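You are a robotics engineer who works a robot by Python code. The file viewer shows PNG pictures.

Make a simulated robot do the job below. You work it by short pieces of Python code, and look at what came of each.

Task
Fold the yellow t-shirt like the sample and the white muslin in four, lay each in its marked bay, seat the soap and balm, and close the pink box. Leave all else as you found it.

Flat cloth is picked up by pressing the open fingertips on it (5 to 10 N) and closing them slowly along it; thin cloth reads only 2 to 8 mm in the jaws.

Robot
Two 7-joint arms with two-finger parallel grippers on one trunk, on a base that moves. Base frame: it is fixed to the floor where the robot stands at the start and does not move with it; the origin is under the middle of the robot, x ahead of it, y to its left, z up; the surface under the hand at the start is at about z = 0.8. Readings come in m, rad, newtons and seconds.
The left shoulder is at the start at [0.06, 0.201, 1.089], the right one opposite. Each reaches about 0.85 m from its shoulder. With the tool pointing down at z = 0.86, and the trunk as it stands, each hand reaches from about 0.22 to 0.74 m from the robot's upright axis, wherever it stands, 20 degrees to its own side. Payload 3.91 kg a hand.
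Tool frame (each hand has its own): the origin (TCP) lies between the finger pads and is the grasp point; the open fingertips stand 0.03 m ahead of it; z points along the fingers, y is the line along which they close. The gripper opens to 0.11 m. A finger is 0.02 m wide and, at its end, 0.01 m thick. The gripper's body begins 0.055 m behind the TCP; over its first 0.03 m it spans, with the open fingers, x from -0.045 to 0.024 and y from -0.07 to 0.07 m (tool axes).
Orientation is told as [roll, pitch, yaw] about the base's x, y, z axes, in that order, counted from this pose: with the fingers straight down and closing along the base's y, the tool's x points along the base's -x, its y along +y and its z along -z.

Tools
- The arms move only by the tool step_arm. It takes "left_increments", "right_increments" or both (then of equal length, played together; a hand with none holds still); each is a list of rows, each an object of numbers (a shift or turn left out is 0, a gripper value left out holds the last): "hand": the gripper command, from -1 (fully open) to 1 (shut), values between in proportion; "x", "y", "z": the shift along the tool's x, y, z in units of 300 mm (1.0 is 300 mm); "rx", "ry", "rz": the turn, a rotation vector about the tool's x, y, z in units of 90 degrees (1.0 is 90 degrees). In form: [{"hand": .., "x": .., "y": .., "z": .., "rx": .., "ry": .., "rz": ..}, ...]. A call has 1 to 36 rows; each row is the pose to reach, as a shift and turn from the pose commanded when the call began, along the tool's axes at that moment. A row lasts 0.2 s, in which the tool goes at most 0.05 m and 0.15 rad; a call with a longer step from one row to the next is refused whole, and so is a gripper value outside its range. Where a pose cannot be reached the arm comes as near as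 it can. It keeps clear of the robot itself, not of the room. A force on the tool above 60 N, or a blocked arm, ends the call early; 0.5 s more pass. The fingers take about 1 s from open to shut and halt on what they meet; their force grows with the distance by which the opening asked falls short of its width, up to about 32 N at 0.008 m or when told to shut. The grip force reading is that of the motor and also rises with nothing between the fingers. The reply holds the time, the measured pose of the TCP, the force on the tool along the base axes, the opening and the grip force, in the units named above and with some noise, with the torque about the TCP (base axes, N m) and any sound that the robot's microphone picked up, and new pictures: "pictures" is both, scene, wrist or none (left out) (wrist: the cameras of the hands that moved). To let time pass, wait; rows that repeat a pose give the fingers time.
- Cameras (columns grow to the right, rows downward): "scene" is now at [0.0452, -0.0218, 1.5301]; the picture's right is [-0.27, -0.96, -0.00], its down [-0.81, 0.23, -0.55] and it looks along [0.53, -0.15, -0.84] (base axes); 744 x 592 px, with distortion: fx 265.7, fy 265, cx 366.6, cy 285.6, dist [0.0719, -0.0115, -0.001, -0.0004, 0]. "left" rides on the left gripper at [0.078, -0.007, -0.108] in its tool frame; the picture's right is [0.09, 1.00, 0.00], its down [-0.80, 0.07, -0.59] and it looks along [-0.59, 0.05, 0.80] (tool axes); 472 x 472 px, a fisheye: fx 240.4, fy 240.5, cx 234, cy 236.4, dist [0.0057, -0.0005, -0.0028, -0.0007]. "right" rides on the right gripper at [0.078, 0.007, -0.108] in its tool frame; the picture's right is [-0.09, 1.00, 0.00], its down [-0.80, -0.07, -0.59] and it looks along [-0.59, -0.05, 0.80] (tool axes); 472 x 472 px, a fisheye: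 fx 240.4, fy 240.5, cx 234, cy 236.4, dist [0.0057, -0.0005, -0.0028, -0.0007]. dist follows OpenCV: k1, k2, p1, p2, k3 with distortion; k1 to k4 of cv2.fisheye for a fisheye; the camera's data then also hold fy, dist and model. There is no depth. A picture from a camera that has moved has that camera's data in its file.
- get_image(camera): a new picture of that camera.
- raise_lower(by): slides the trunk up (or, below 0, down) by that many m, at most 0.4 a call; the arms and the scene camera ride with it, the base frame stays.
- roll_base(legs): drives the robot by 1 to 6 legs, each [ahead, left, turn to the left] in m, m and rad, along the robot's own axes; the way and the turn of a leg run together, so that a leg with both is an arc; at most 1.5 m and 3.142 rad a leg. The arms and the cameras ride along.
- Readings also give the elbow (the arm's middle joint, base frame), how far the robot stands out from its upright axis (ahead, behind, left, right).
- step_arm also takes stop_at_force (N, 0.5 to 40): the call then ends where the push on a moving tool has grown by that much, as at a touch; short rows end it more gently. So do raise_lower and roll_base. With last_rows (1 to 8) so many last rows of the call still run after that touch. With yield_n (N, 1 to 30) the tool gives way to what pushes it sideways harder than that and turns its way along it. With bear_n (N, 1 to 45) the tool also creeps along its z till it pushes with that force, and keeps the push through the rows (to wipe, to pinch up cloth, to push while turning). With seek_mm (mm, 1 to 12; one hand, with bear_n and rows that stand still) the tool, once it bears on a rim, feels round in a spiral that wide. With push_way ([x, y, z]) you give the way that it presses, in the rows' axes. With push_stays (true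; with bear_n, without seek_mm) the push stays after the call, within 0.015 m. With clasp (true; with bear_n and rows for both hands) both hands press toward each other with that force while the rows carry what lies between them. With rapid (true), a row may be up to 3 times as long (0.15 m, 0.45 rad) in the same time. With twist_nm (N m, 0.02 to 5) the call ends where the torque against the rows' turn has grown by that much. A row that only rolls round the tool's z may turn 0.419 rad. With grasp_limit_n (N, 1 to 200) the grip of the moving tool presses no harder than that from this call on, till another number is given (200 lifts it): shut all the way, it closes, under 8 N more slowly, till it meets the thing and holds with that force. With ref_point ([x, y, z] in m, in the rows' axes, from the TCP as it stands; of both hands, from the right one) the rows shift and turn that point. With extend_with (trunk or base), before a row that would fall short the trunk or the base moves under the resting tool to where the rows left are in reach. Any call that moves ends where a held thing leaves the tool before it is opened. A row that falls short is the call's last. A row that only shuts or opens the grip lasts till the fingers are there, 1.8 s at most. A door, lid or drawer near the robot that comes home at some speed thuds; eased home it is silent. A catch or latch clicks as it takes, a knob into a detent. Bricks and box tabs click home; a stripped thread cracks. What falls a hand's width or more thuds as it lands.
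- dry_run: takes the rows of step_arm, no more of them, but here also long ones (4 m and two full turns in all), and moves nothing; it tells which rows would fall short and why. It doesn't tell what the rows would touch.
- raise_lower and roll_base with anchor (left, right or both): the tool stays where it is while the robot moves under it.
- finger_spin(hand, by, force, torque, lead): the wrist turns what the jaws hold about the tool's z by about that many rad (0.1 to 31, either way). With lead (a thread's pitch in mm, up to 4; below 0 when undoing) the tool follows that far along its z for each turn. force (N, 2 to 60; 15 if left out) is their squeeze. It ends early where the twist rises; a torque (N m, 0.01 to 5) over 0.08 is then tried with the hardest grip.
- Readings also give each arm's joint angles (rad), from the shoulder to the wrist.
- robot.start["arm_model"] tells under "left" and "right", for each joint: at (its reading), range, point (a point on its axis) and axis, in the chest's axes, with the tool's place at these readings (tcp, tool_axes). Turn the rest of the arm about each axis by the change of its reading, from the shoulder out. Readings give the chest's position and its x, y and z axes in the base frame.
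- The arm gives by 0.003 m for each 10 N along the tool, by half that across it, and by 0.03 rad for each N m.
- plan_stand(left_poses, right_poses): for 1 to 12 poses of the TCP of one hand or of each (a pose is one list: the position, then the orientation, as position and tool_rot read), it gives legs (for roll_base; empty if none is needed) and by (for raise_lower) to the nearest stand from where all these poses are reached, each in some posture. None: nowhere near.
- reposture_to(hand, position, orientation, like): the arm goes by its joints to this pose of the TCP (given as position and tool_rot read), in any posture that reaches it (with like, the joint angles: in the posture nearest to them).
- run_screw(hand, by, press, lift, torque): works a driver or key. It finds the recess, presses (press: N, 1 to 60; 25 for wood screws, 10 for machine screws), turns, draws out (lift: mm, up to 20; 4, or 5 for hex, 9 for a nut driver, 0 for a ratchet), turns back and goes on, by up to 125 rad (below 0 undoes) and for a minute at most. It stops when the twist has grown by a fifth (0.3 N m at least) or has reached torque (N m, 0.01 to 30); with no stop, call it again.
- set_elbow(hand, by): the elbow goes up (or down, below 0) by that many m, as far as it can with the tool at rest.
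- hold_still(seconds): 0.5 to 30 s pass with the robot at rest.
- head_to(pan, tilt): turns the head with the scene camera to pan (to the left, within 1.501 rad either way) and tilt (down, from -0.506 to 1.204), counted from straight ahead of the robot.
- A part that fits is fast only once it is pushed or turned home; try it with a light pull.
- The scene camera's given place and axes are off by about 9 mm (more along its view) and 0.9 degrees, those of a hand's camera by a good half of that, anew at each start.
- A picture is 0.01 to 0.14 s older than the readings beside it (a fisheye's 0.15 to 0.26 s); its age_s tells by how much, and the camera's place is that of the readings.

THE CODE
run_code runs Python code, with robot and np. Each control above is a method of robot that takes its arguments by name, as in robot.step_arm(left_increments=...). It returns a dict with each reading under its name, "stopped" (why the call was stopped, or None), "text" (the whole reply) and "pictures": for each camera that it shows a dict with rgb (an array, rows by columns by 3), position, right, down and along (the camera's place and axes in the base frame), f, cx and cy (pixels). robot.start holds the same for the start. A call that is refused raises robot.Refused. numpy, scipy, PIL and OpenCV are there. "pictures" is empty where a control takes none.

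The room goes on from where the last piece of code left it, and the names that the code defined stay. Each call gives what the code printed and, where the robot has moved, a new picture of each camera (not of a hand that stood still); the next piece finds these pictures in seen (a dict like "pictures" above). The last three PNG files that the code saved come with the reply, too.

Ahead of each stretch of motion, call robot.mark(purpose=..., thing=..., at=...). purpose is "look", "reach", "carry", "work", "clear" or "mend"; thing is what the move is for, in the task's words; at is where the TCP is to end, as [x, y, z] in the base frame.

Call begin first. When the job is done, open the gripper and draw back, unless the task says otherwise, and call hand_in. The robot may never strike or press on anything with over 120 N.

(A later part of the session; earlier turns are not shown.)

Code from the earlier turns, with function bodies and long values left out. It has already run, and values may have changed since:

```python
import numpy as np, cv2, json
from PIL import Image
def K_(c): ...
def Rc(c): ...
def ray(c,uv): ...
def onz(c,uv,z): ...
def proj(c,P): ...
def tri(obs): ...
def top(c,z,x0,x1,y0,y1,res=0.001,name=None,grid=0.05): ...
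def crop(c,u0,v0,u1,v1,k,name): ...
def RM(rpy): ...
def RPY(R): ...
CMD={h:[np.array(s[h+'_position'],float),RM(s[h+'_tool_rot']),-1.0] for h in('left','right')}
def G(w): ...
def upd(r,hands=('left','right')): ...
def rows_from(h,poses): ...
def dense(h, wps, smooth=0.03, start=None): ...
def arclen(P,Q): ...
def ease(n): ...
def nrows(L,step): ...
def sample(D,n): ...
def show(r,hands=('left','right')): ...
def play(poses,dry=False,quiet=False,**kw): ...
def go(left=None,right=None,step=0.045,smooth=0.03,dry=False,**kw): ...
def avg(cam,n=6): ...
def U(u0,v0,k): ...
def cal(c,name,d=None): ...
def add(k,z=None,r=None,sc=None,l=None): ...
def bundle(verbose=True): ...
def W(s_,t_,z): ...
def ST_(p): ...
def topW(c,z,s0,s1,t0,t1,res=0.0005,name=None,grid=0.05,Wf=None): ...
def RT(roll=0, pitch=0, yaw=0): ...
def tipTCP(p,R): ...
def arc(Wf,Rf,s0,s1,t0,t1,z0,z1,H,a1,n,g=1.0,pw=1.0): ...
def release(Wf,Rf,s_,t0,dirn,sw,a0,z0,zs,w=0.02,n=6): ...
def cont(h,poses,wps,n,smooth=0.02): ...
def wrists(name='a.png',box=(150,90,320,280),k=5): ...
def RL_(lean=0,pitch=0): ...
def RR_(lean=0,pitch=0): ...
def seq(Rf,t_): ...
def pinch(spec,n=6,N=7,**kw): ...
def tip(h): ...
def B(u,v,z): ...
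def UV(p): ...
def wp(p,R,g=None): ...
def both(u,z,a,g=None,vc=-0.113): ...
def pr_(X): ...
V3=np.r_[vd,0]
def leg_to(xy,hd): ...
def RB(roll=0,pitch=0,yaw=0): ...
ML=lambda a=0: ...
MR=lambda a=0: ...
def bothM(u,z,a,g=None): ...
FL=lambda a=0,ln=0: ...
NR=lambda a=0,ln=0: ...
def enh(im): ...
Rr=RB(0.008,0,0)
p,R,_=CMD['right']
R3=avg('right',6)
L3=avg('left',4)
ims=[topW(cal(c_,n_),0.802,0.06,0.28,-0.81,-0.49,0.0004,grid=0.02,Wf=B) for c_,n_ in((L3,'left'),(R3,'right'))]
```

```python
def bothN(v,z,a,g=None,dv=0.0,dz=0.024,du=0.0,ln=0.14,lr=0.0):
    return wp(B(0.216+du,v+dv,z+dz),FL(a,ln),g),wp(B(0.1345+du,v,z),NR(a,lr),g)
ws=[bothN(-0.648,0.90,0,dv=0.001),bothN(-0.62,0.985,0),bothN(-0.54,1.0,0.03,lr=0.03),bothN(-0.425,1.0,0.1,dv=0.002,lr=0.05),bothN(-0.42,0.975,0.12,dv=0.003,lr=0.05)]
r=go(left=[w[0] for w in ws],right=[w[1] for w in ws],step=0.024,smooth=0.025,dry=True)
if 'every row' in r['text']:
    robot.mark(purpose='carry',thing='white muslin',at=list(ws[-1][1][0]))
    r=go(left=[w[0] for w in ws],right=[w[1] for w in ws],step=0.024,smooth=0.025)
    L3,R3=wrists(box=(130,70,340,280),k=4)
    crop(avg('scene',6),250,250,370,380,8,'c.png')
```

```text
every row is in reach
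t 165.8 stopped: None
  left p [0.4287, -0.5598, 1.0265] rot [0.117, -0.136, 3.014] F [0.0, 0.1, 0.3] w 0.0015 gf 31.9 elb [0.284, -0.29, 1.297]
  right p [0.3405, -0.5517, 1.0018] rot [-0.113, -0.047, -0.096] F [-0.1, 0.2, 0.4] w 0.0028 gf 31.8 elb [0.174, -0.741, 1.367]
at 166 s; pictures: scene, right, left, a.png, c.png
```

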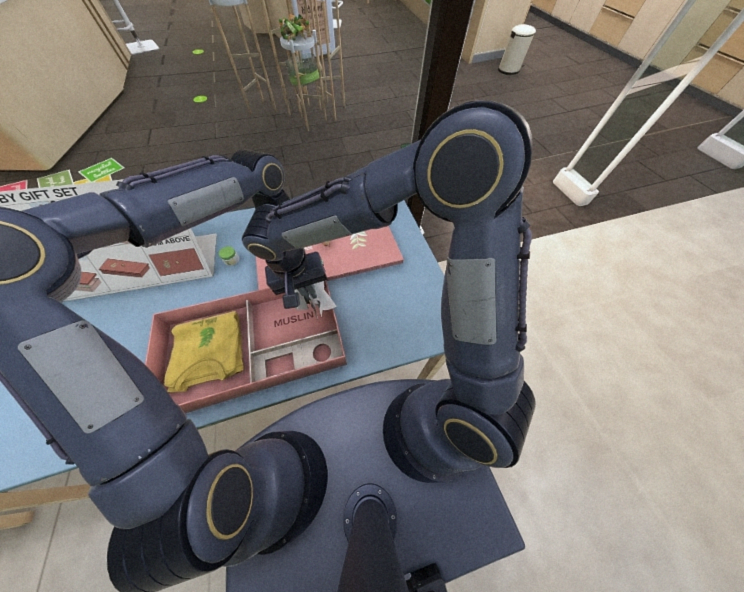

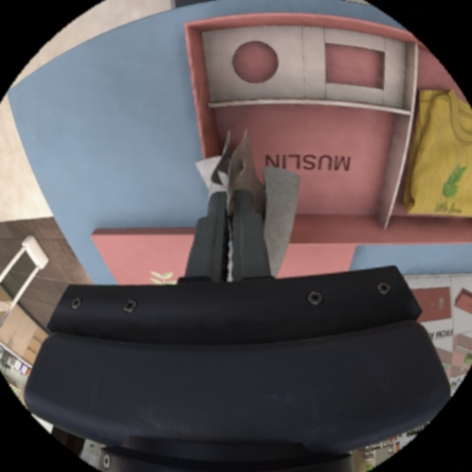

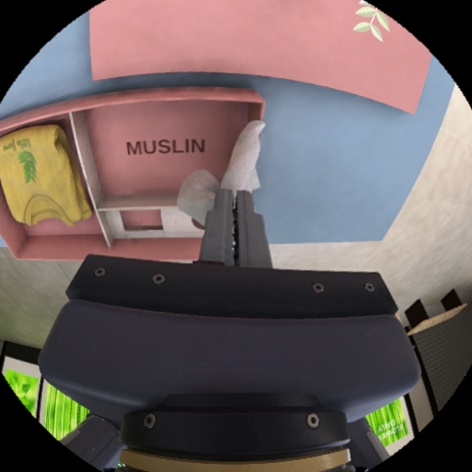

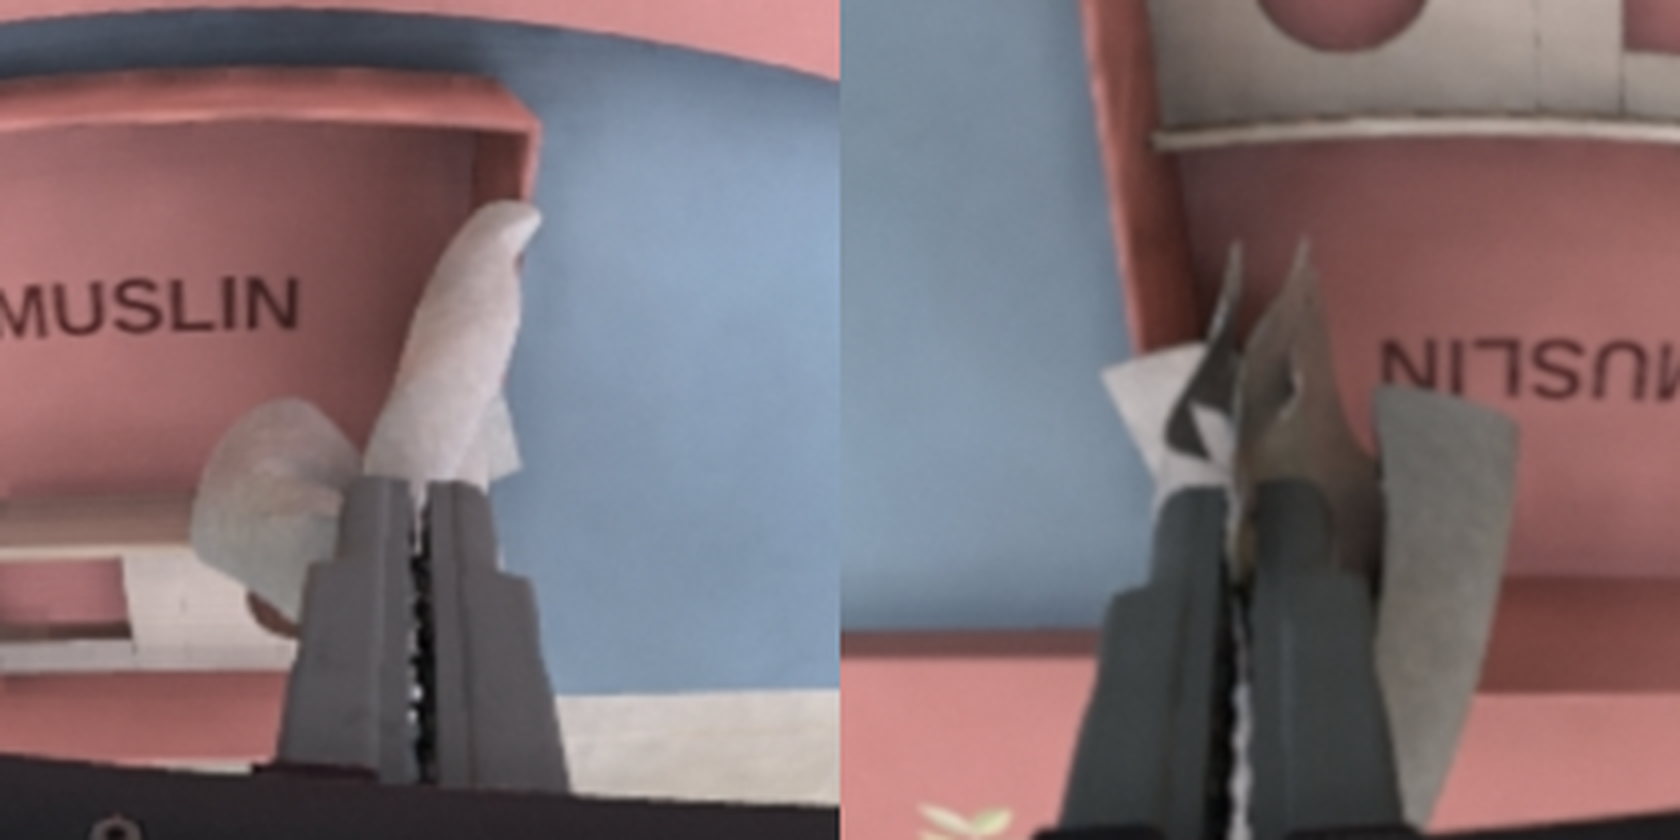

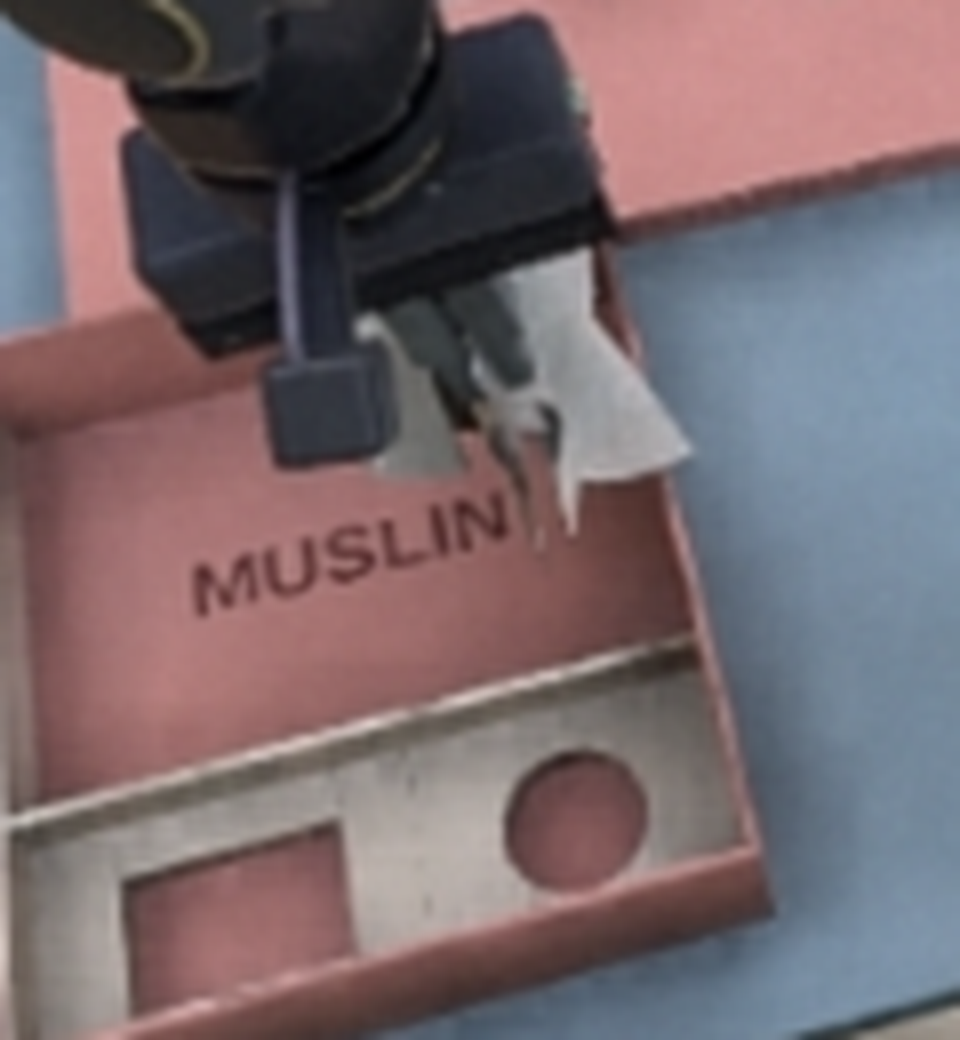

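```python
La=avg('left',8);Ra=avg('right',8);Sa=avg('scene',10)
crop(enh(La['rgb'][105:265,160:290]),0,0,130,160,7,'a.png');crop(enh(Ra['rgb'][115:285,180:320]),0,0,140,170,7,'b.png')
Lc,Rcam,Cs=cal(La,'left'),cal(Ra,'right'),cal(Sa,'scene');sc=U(250,250,8)
for nm,ob in(('p1',[(Rcam,(264.3,167.3)),(Cs,sc(468,475))]),('p2',[(Rcam,(299,176)),(Cs,sc(375,462))]),('BR',[(Rcam,(195.3,163)),(Cs,sc(692,455)),(Lc,(260,187))]),('TR',[(Rcam,(229.5,130)),(Cs,sc(572,540))]),('TL',[(Rcam,(246.5,129)),(Cs,sc(540,555))])):
    X,e=tri(ob);print(nm,pr_(X),e,'left px',proj(Lc,X)[0])
for uv in((265,123),(203,170),(178,205)): print(uv,[pr_(onz(Lc,uv,z)[0]).tolist() for z in(0.88,0.91,0.94)])
```

```text
p1 [ 0.14  -0.399  0.898] [array([ 0.6, -0.6]), array([ 0.2, -0.3])] left px [202.7643 201.0202]
p2 [ 0.135 -0.373  0.929] [array([-1.1, -0. ]), array([-0.3,  0.1])] left px [179.5319 222.2255]
BR [ 0.143 -0.471  0.87 ] [array([-0.8, -1.3]), array([-0.1, -0.5]), array([-0.6, -0.3])] left px [259.3734 186.7218]
TR [ 0.105 -0.427  0.902] [array([-0.3,  0.2]), array([-0.1,  0.1])] left px [224.9101 225.7268]
TL [ 0.108 -0.414  0.89 ] [array([-1. ,  0.7]), array([-0.3,  0.3])] left px [214.8226 217.8003]
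(265, 123) [[0.232, -0.463, 0.88], [0.241, -0.455, 0.91], [0.25, -0.447, 0.94]]
(203, 170) [[0.172, -0.399, 0.88], [0.188, -0.399, 0.91], [0.205, -0.398, 0.94]]
(178, 205) [[0.121, -0.367, 0.88], [0.144, -0.371, 0.91], [0.167, -0.375, 0.94]]
at 166 s; pictures: a.png, b.png
```

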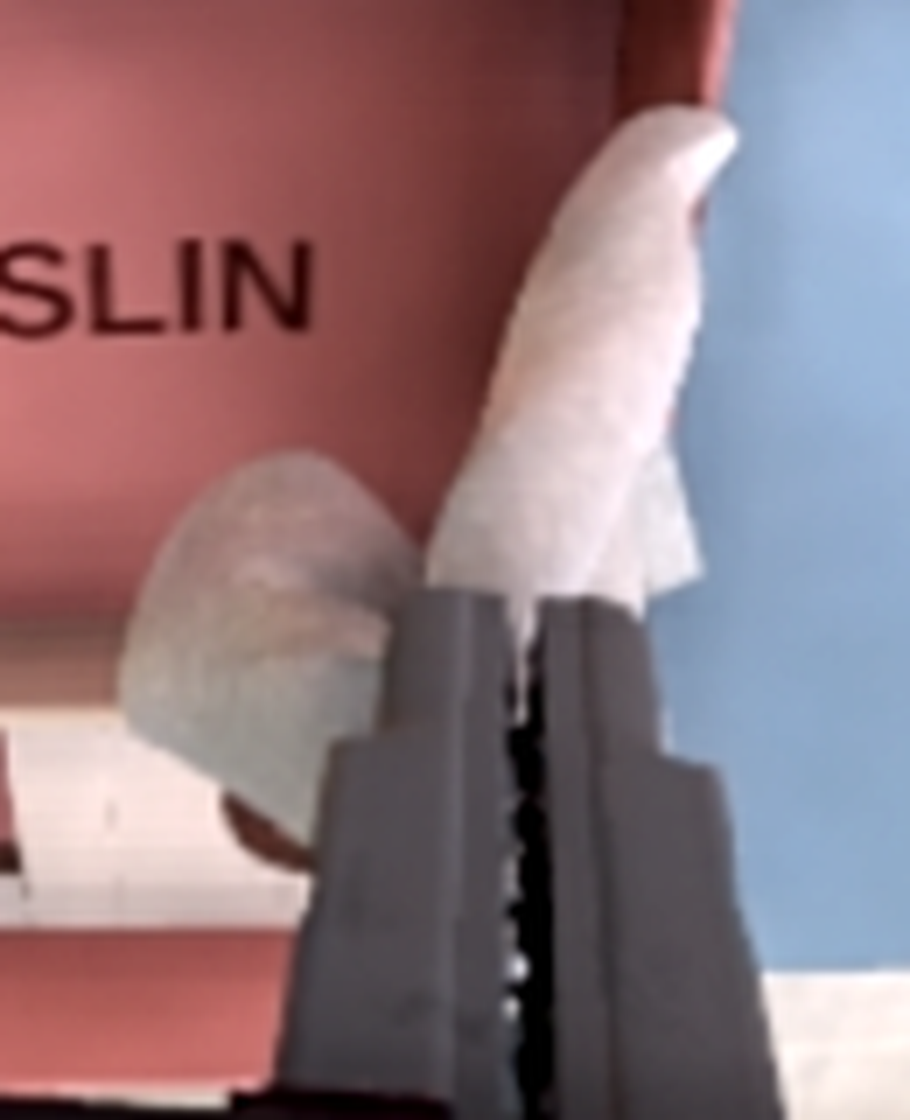

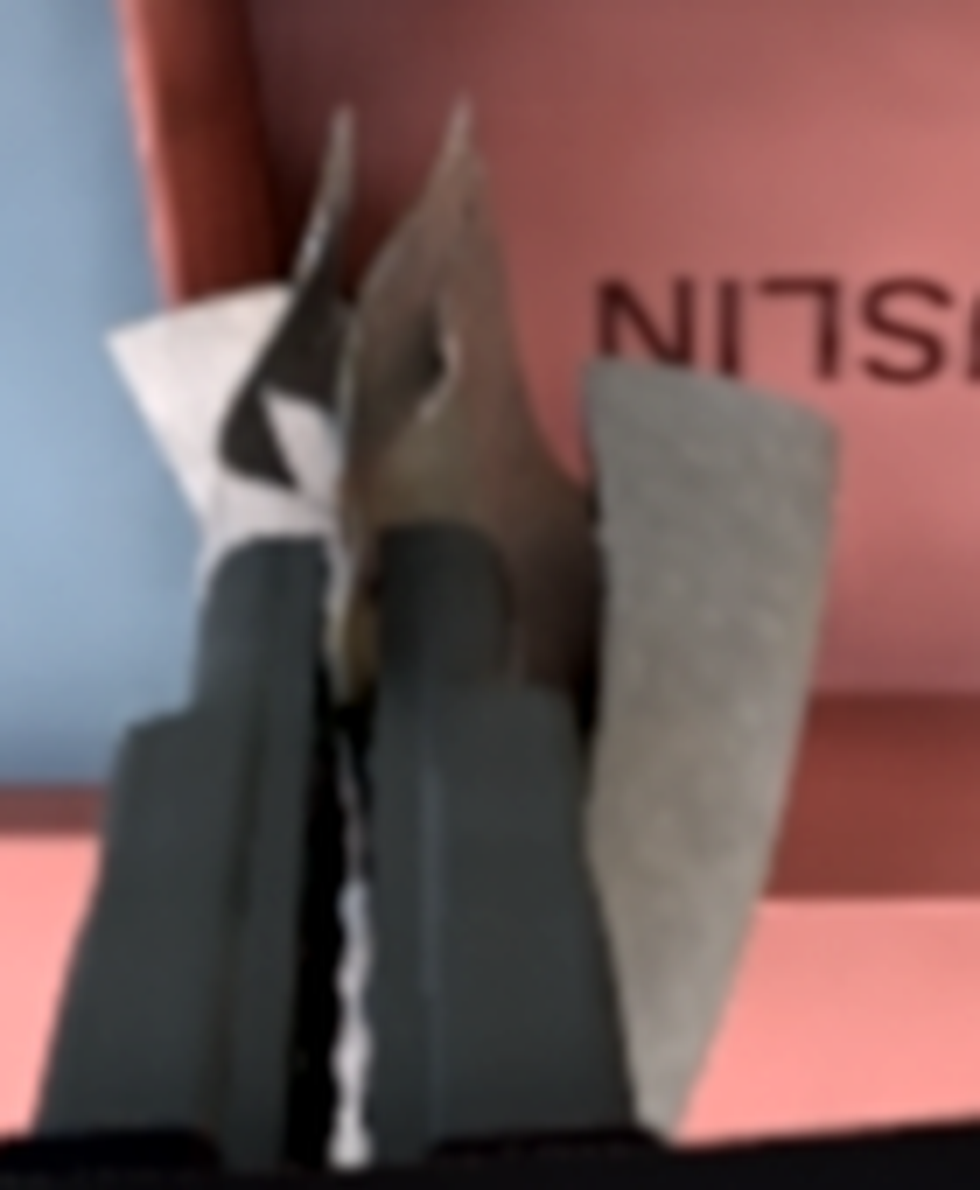

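```python
def pathB(vs):
    return [bothN(vs-0.09,0.985,0.05,lr=0.08),bothN(vs,0.965,0.0,lr=0.08),bothN(vs-0.03,0.93,-0.1,dv=-0.003,lr=0.08),bothN(-0.235,0.895,-0.2,dv=-0.006,dz=0.022,lr=0.07),bothN(-0.295,0.872,-0.3,dv=-0.009,dz=0.021,lr=0.05),bothN(-0.345,0.84,-0.35,dv=-0.013,dz=0.019,lr=0.03),bothN(-0.362,0.813,-0.35,dv=-0.016,dz=0.016,lr=0.02)]
for vs in(-0.15,-0.18):
    ws=pathB(vs);print(vs);go(left=[w[0] for w in ws],right=[w[1] for w in ws],step=0.022,smooth=0.015,dry=True)
```

```text
-0.15
left hand would fall short: row 14 (row 14: the arm would meet the other arm; short by 0.012 m and 0.017 rad; the last pose is in reach with the trunk moved by -0.1 m; with extend_with the robot looks for a place from which the rows are in reach)
-0.18
every row is in reach
at 166 s; pictures: scene
```

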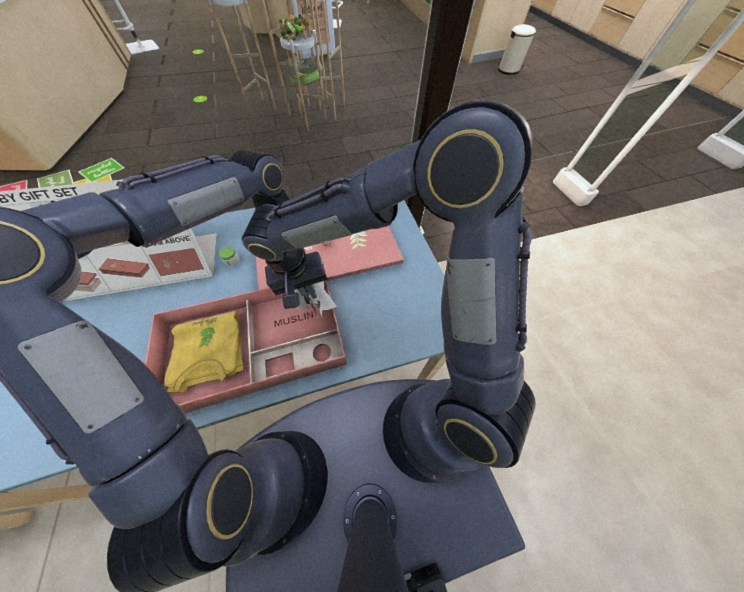

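```python
ws=[bothN(-0.30,0.985,0.05,lr=0.08),bothN(-0.18,0.978,0.0,lr=0.08)]
robot.mark(purpose='carry',thing='white muslin',at=list(ws[-1][1][0]))
r=go(left=[w[0] for w in ws],right=[w[1] for w in ws],step=0.026,smooth=0.02)
La=avg('left',6);Ra=avg('right',6);Sa=avg('scene',8)
crop(enh(La['rgb'][105:265,160:290]),0,0,130,160,6,'a.png');crop(enh(Ra['rgb'][115:285,180:320]),0,0,140,170,6,'b.png');crop(Sa,160,270,290,400,8,'c.png')
```

```text
t 170.4 stopped: None
  left p [0.4537, -0.3282, 1.0308] rot [-0.004, -0.145, 3.039] F [-0.4, -0.1, -0.2] w 0.0015 gf 32.5 elb [0.237, -0.141, 1.258]
  right p [0.3639, -0.3167, 1.0055] rot [0.002, -0.08, -0.107] F [0.2, -0.4, -0.3] w 0.0028 gf 32.0 elb [0.206, -0.584, 1.288]
at 171 s; pictures: scene, right, left, a.png, b.png, c.png
```

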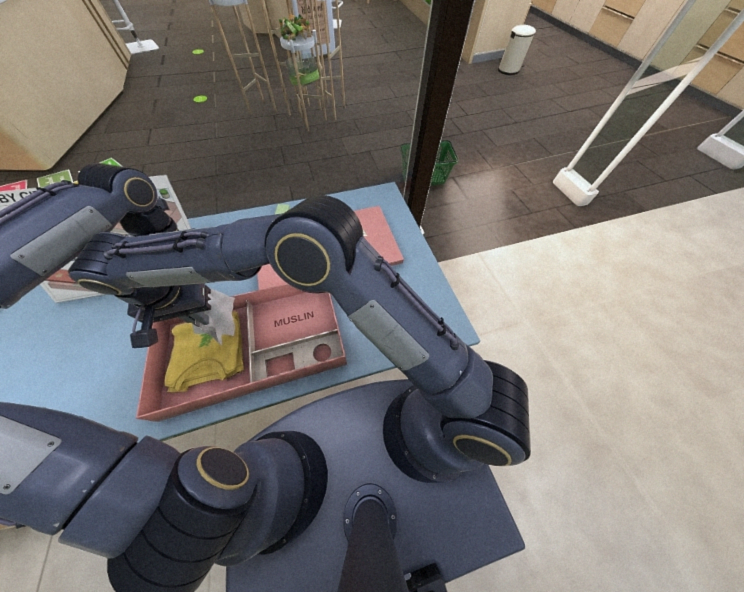

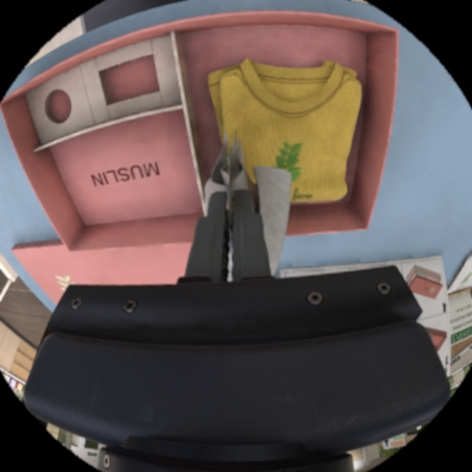

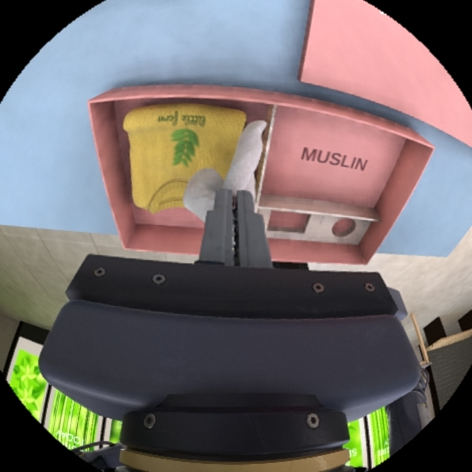

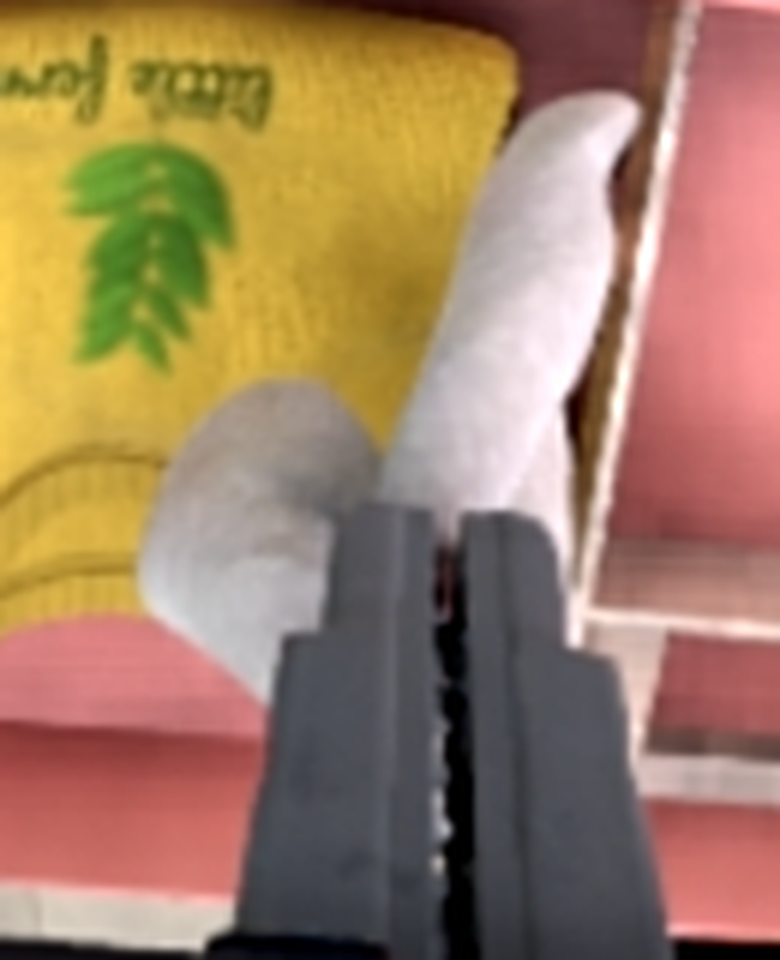

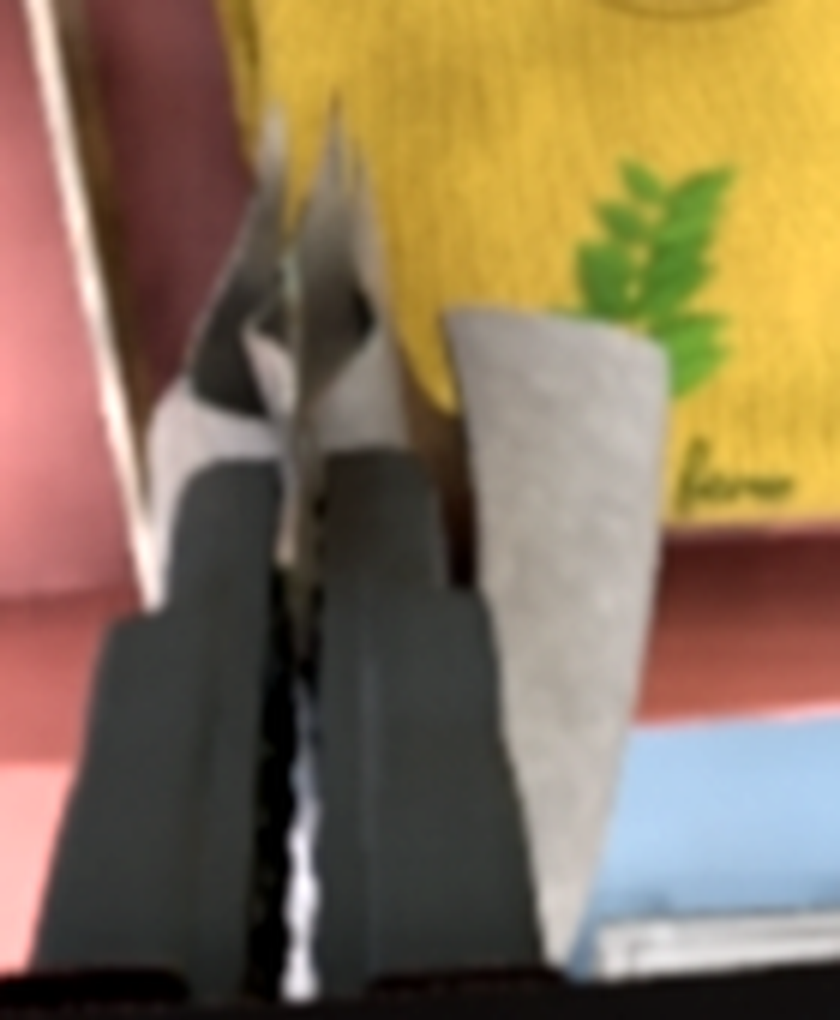

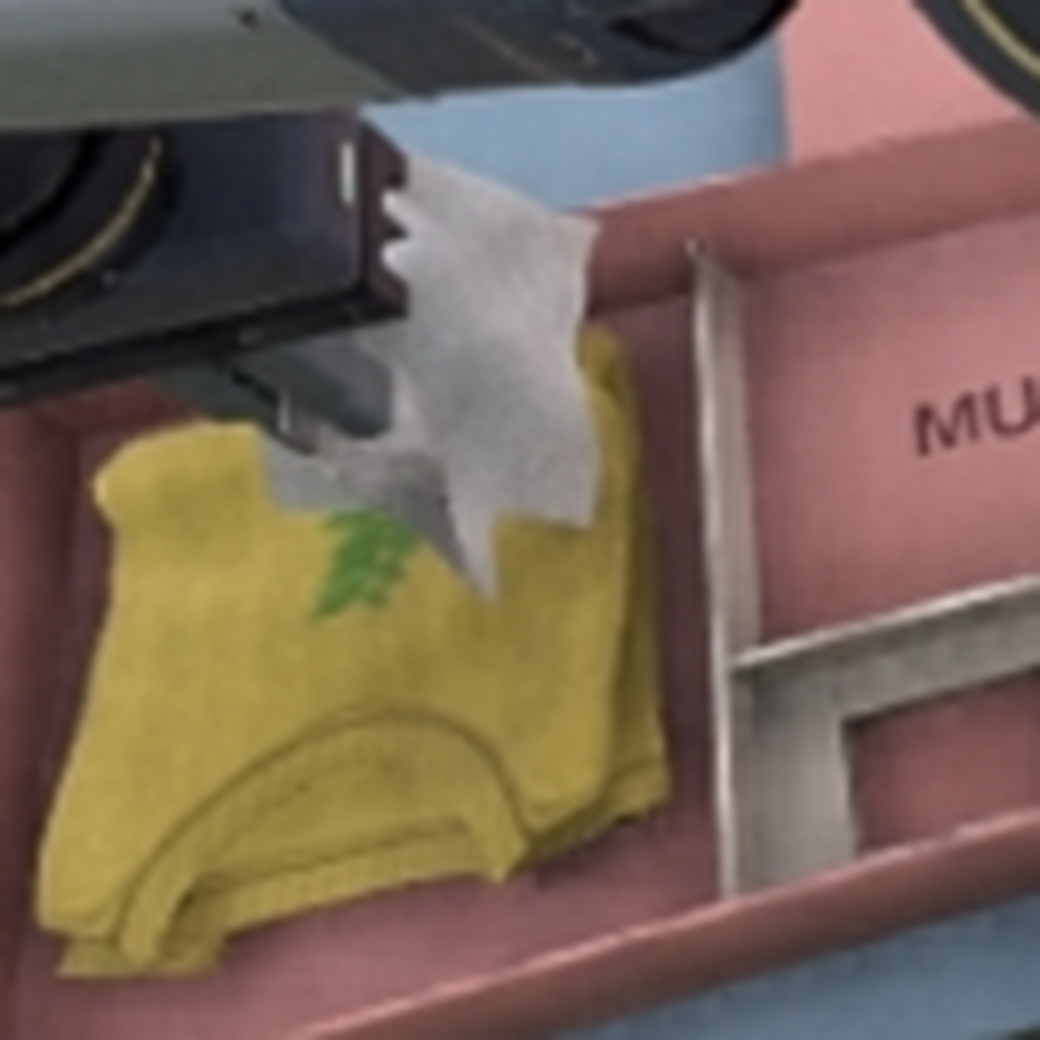

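```python
ws=[bothN(-0.183,0.94,-0.05,lr=0.08),bothN(-0.205,0.908,-0.12,dv=-0.003,lr=0.08),bothN(-0.25,0.888,-0.2,dv=-0.006,dz=0.022,lr=0.07),bothN(-0.30,0.868,-0.3,dv=-0.009,dz=0.021,lr=0.05),bothN(-0.345,0.84,-0.35,dv=-0.013,dz=0.019,lr=0.03),bothN(-0.362,0.814,-0.35,dv=-0.016,dz=0.017,lr=0.02)]
r=go(left=[w[0] for w in ws],right=[w[1] for w in ws],step=0.018,smooth=0.012,dry=True)
if 'every row' in r['text']:
    robot.mark(purpose='carry',thing='white muslin',at=list(ws[-1][1][0]))
    r=go(left=[w[0] for w in ws],right=[w[1] for w in ws],step=0.018,smooth=0.012)
    L3,R3=wrists(box=(60,70,420,290),k=2)
    crop(avg('scene',8),230,270,360,390,9,'c.png')
```

```text
every row is in reach
t 175.5 stopped: None
  left p [0.4312, -0.5339, 0.857] rot [-0.354, -0.129, 3.082] F [0.2, 0.0, 0.2] w 0.0015 gf 31.8 elb [0.352, -0.335, 1.165]
  right p [0.3455, -0.508, 0.8392] rot [0.349, -0.021, -0.115] F [-0.4, -0.4, 1.1] w 0.0029 gf 31.7 elb [0.261, -0.75, 1.28]
at 176 s; pictures: scene, right, left, a.png, c.png
```

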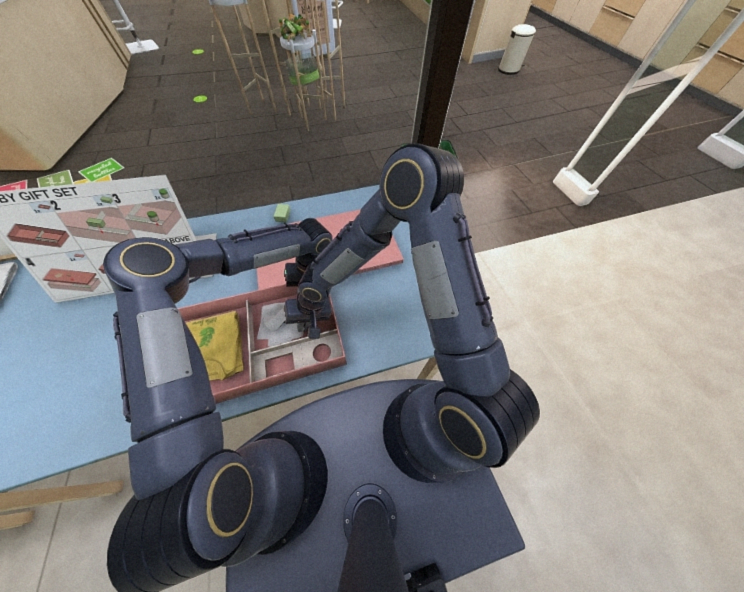

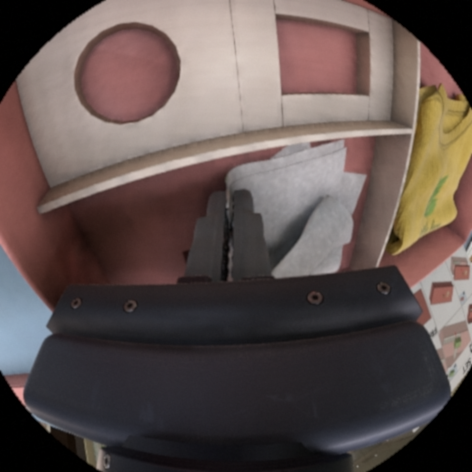

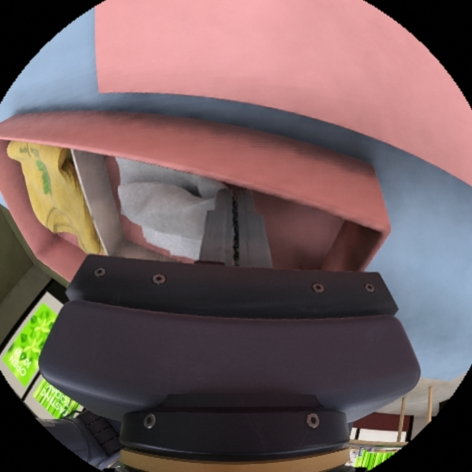

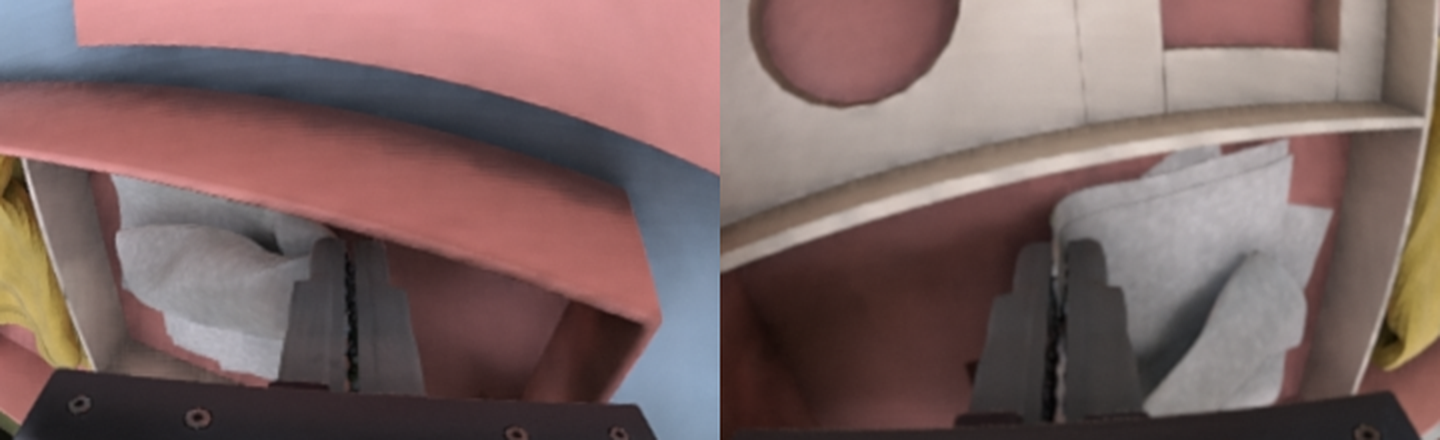

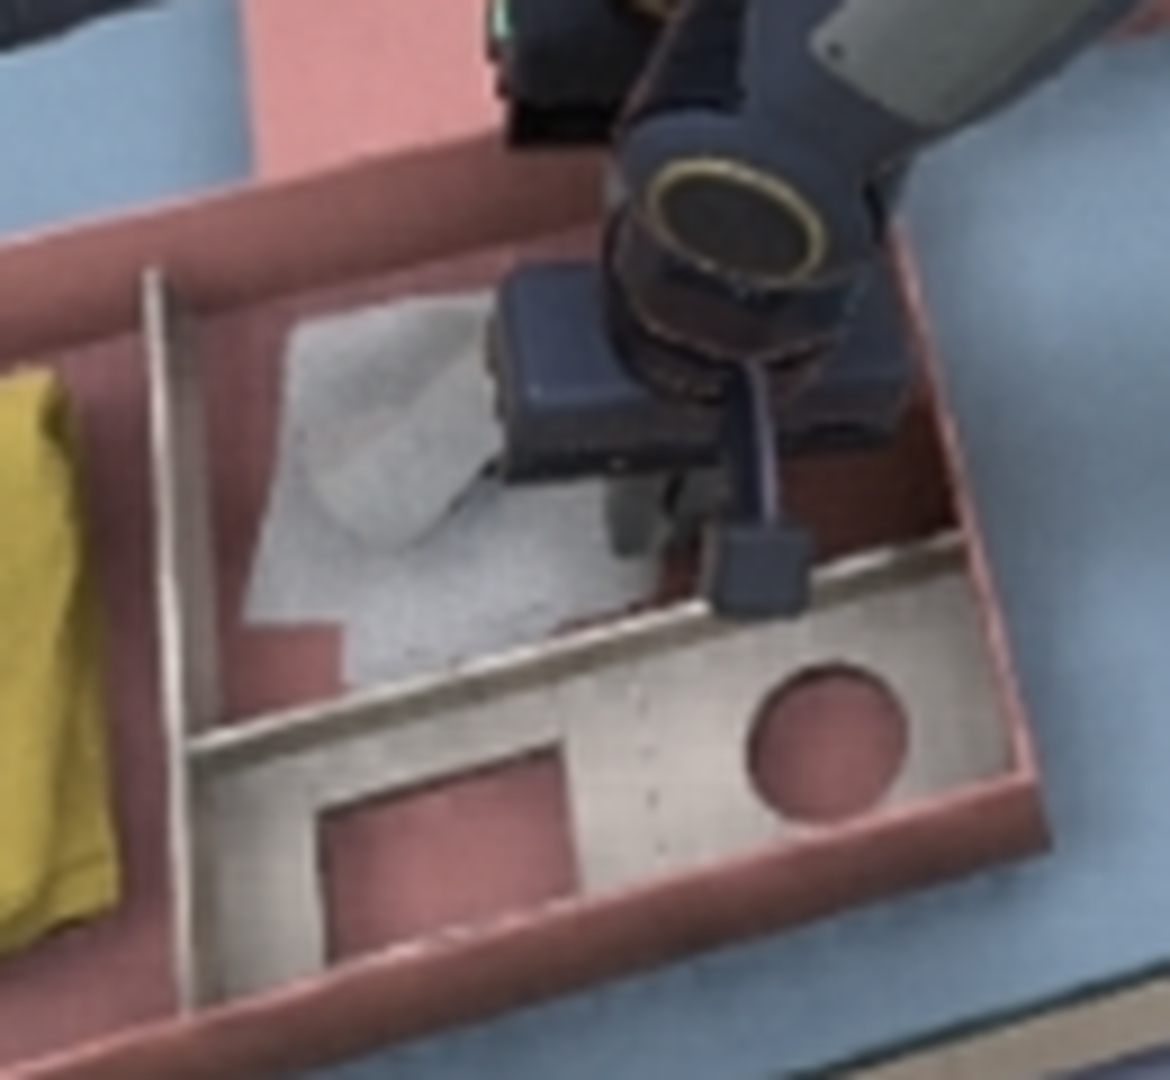

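```python
rows=[bothN(v,z,a,g,dv=-0.016,dz=dz,lr=0.02) for v,z,a,g,dz in((-0.362,0.816,-0.35,G(.02),0.015),(-0.363,0.817,-0.35,G(.02),0.014),(-0.364,0.818,-0.35,G(.02),0.013),(-0.370,0.826,-0.33,G(.02),0.012),(-0.380,0.838,-0.30,G(.02),0.012),(-0.391,0.853,-0.25,G(.02),0.012))]
pl=cont('left',[w[0] for w in rows],[wp(B(0.235,-0.41,0.92),FL(-0.1,0.1),G(.02)),wp(B(0.27,-0.36,0.95),FL(),G(.02))],6)
pr=cont('right',[w[1] for w in rows],[wp(B(0.13,-0.40,0.91),NR(-0.1),G(.03)),wp(B(0.125,-0.44,0.935),NR(),G(.04))],6)
r=play({'left':pl,'right':pr},dry=True)
if 'every row' in r['text']:
    robot.mark(purpose='clear',thing='white muslin',at=list(pr[-1][0]))
    r=play({'left':pl,'right':pr})
def lookM():
    La=avg('left',4);Ra=avg('right',4);Sa=avg('scene',8)
    ims=[enh(topW(cal(c_,n_),0.806,0.07,0.27,-0.48,-0.21,0.0005,grid=0.02,Wf=B)) for c_,n_ in((La,'left'),(Ra,'right'),(Sa,'scene'))]
    Image.fromarray(np.hstack(ims)).save('a.png');return La,Ra,Sa
La,Ra,Sa=lookM()
```

```text
every row is in reach
t 178.7 stopped: None
  left p [0.4838, -0.5121, 0.978] rot [-0.007, 0.002, 3.032] F [0.2, 0.0, -0.1] w 0.0196 gf 0.1 elb [0.323, -0.247, 1.214]
  right p [0.3302, -0.5747, 0.9617] rot [0.002, 0.003, -0.106] F [0.0, 0.1, -0.3] w 0.0409 gf 0.0 elb [0.185, -0.776, 1.356]
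at 179 s; pictures: scene, right, left, a.png
```

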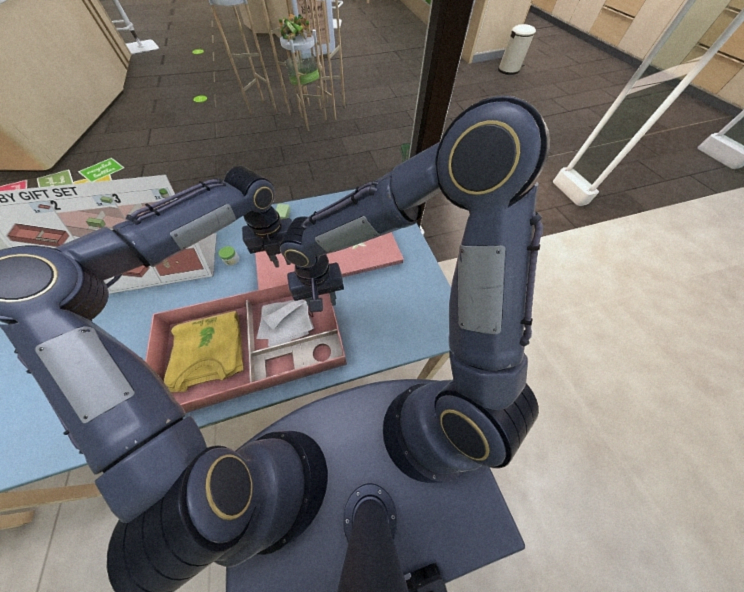

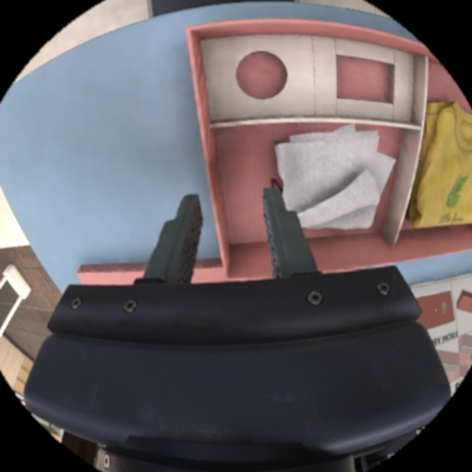

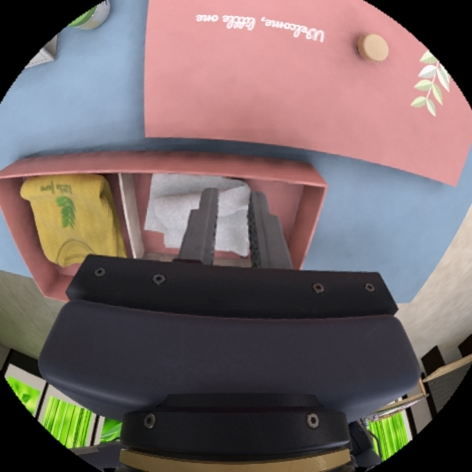

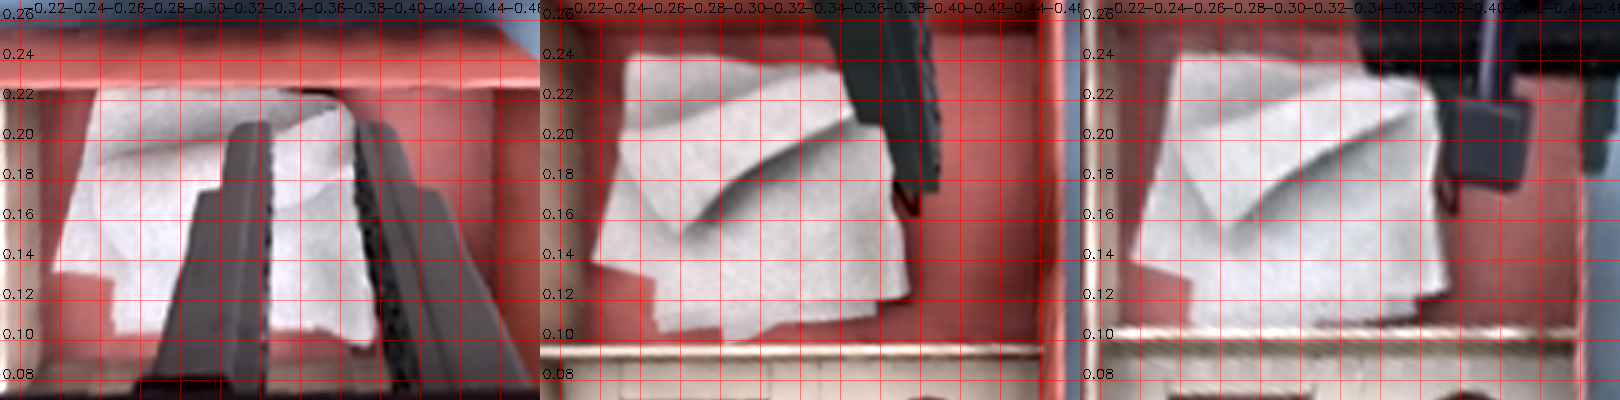

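```python
crop(enh(Ra['rgb'][112:245,262:410]),0,0,148,133,8,'a.png');crop(enh(Sa['rgb'][292:355,248:325]),0,0,77,63,16,'b.png');crop(enh(La['rgb'][160:270,130:290]),0,0,160,110,8,'c.png')
```

```text
at 179 s; pictures: a.png, b.png, c.png
```

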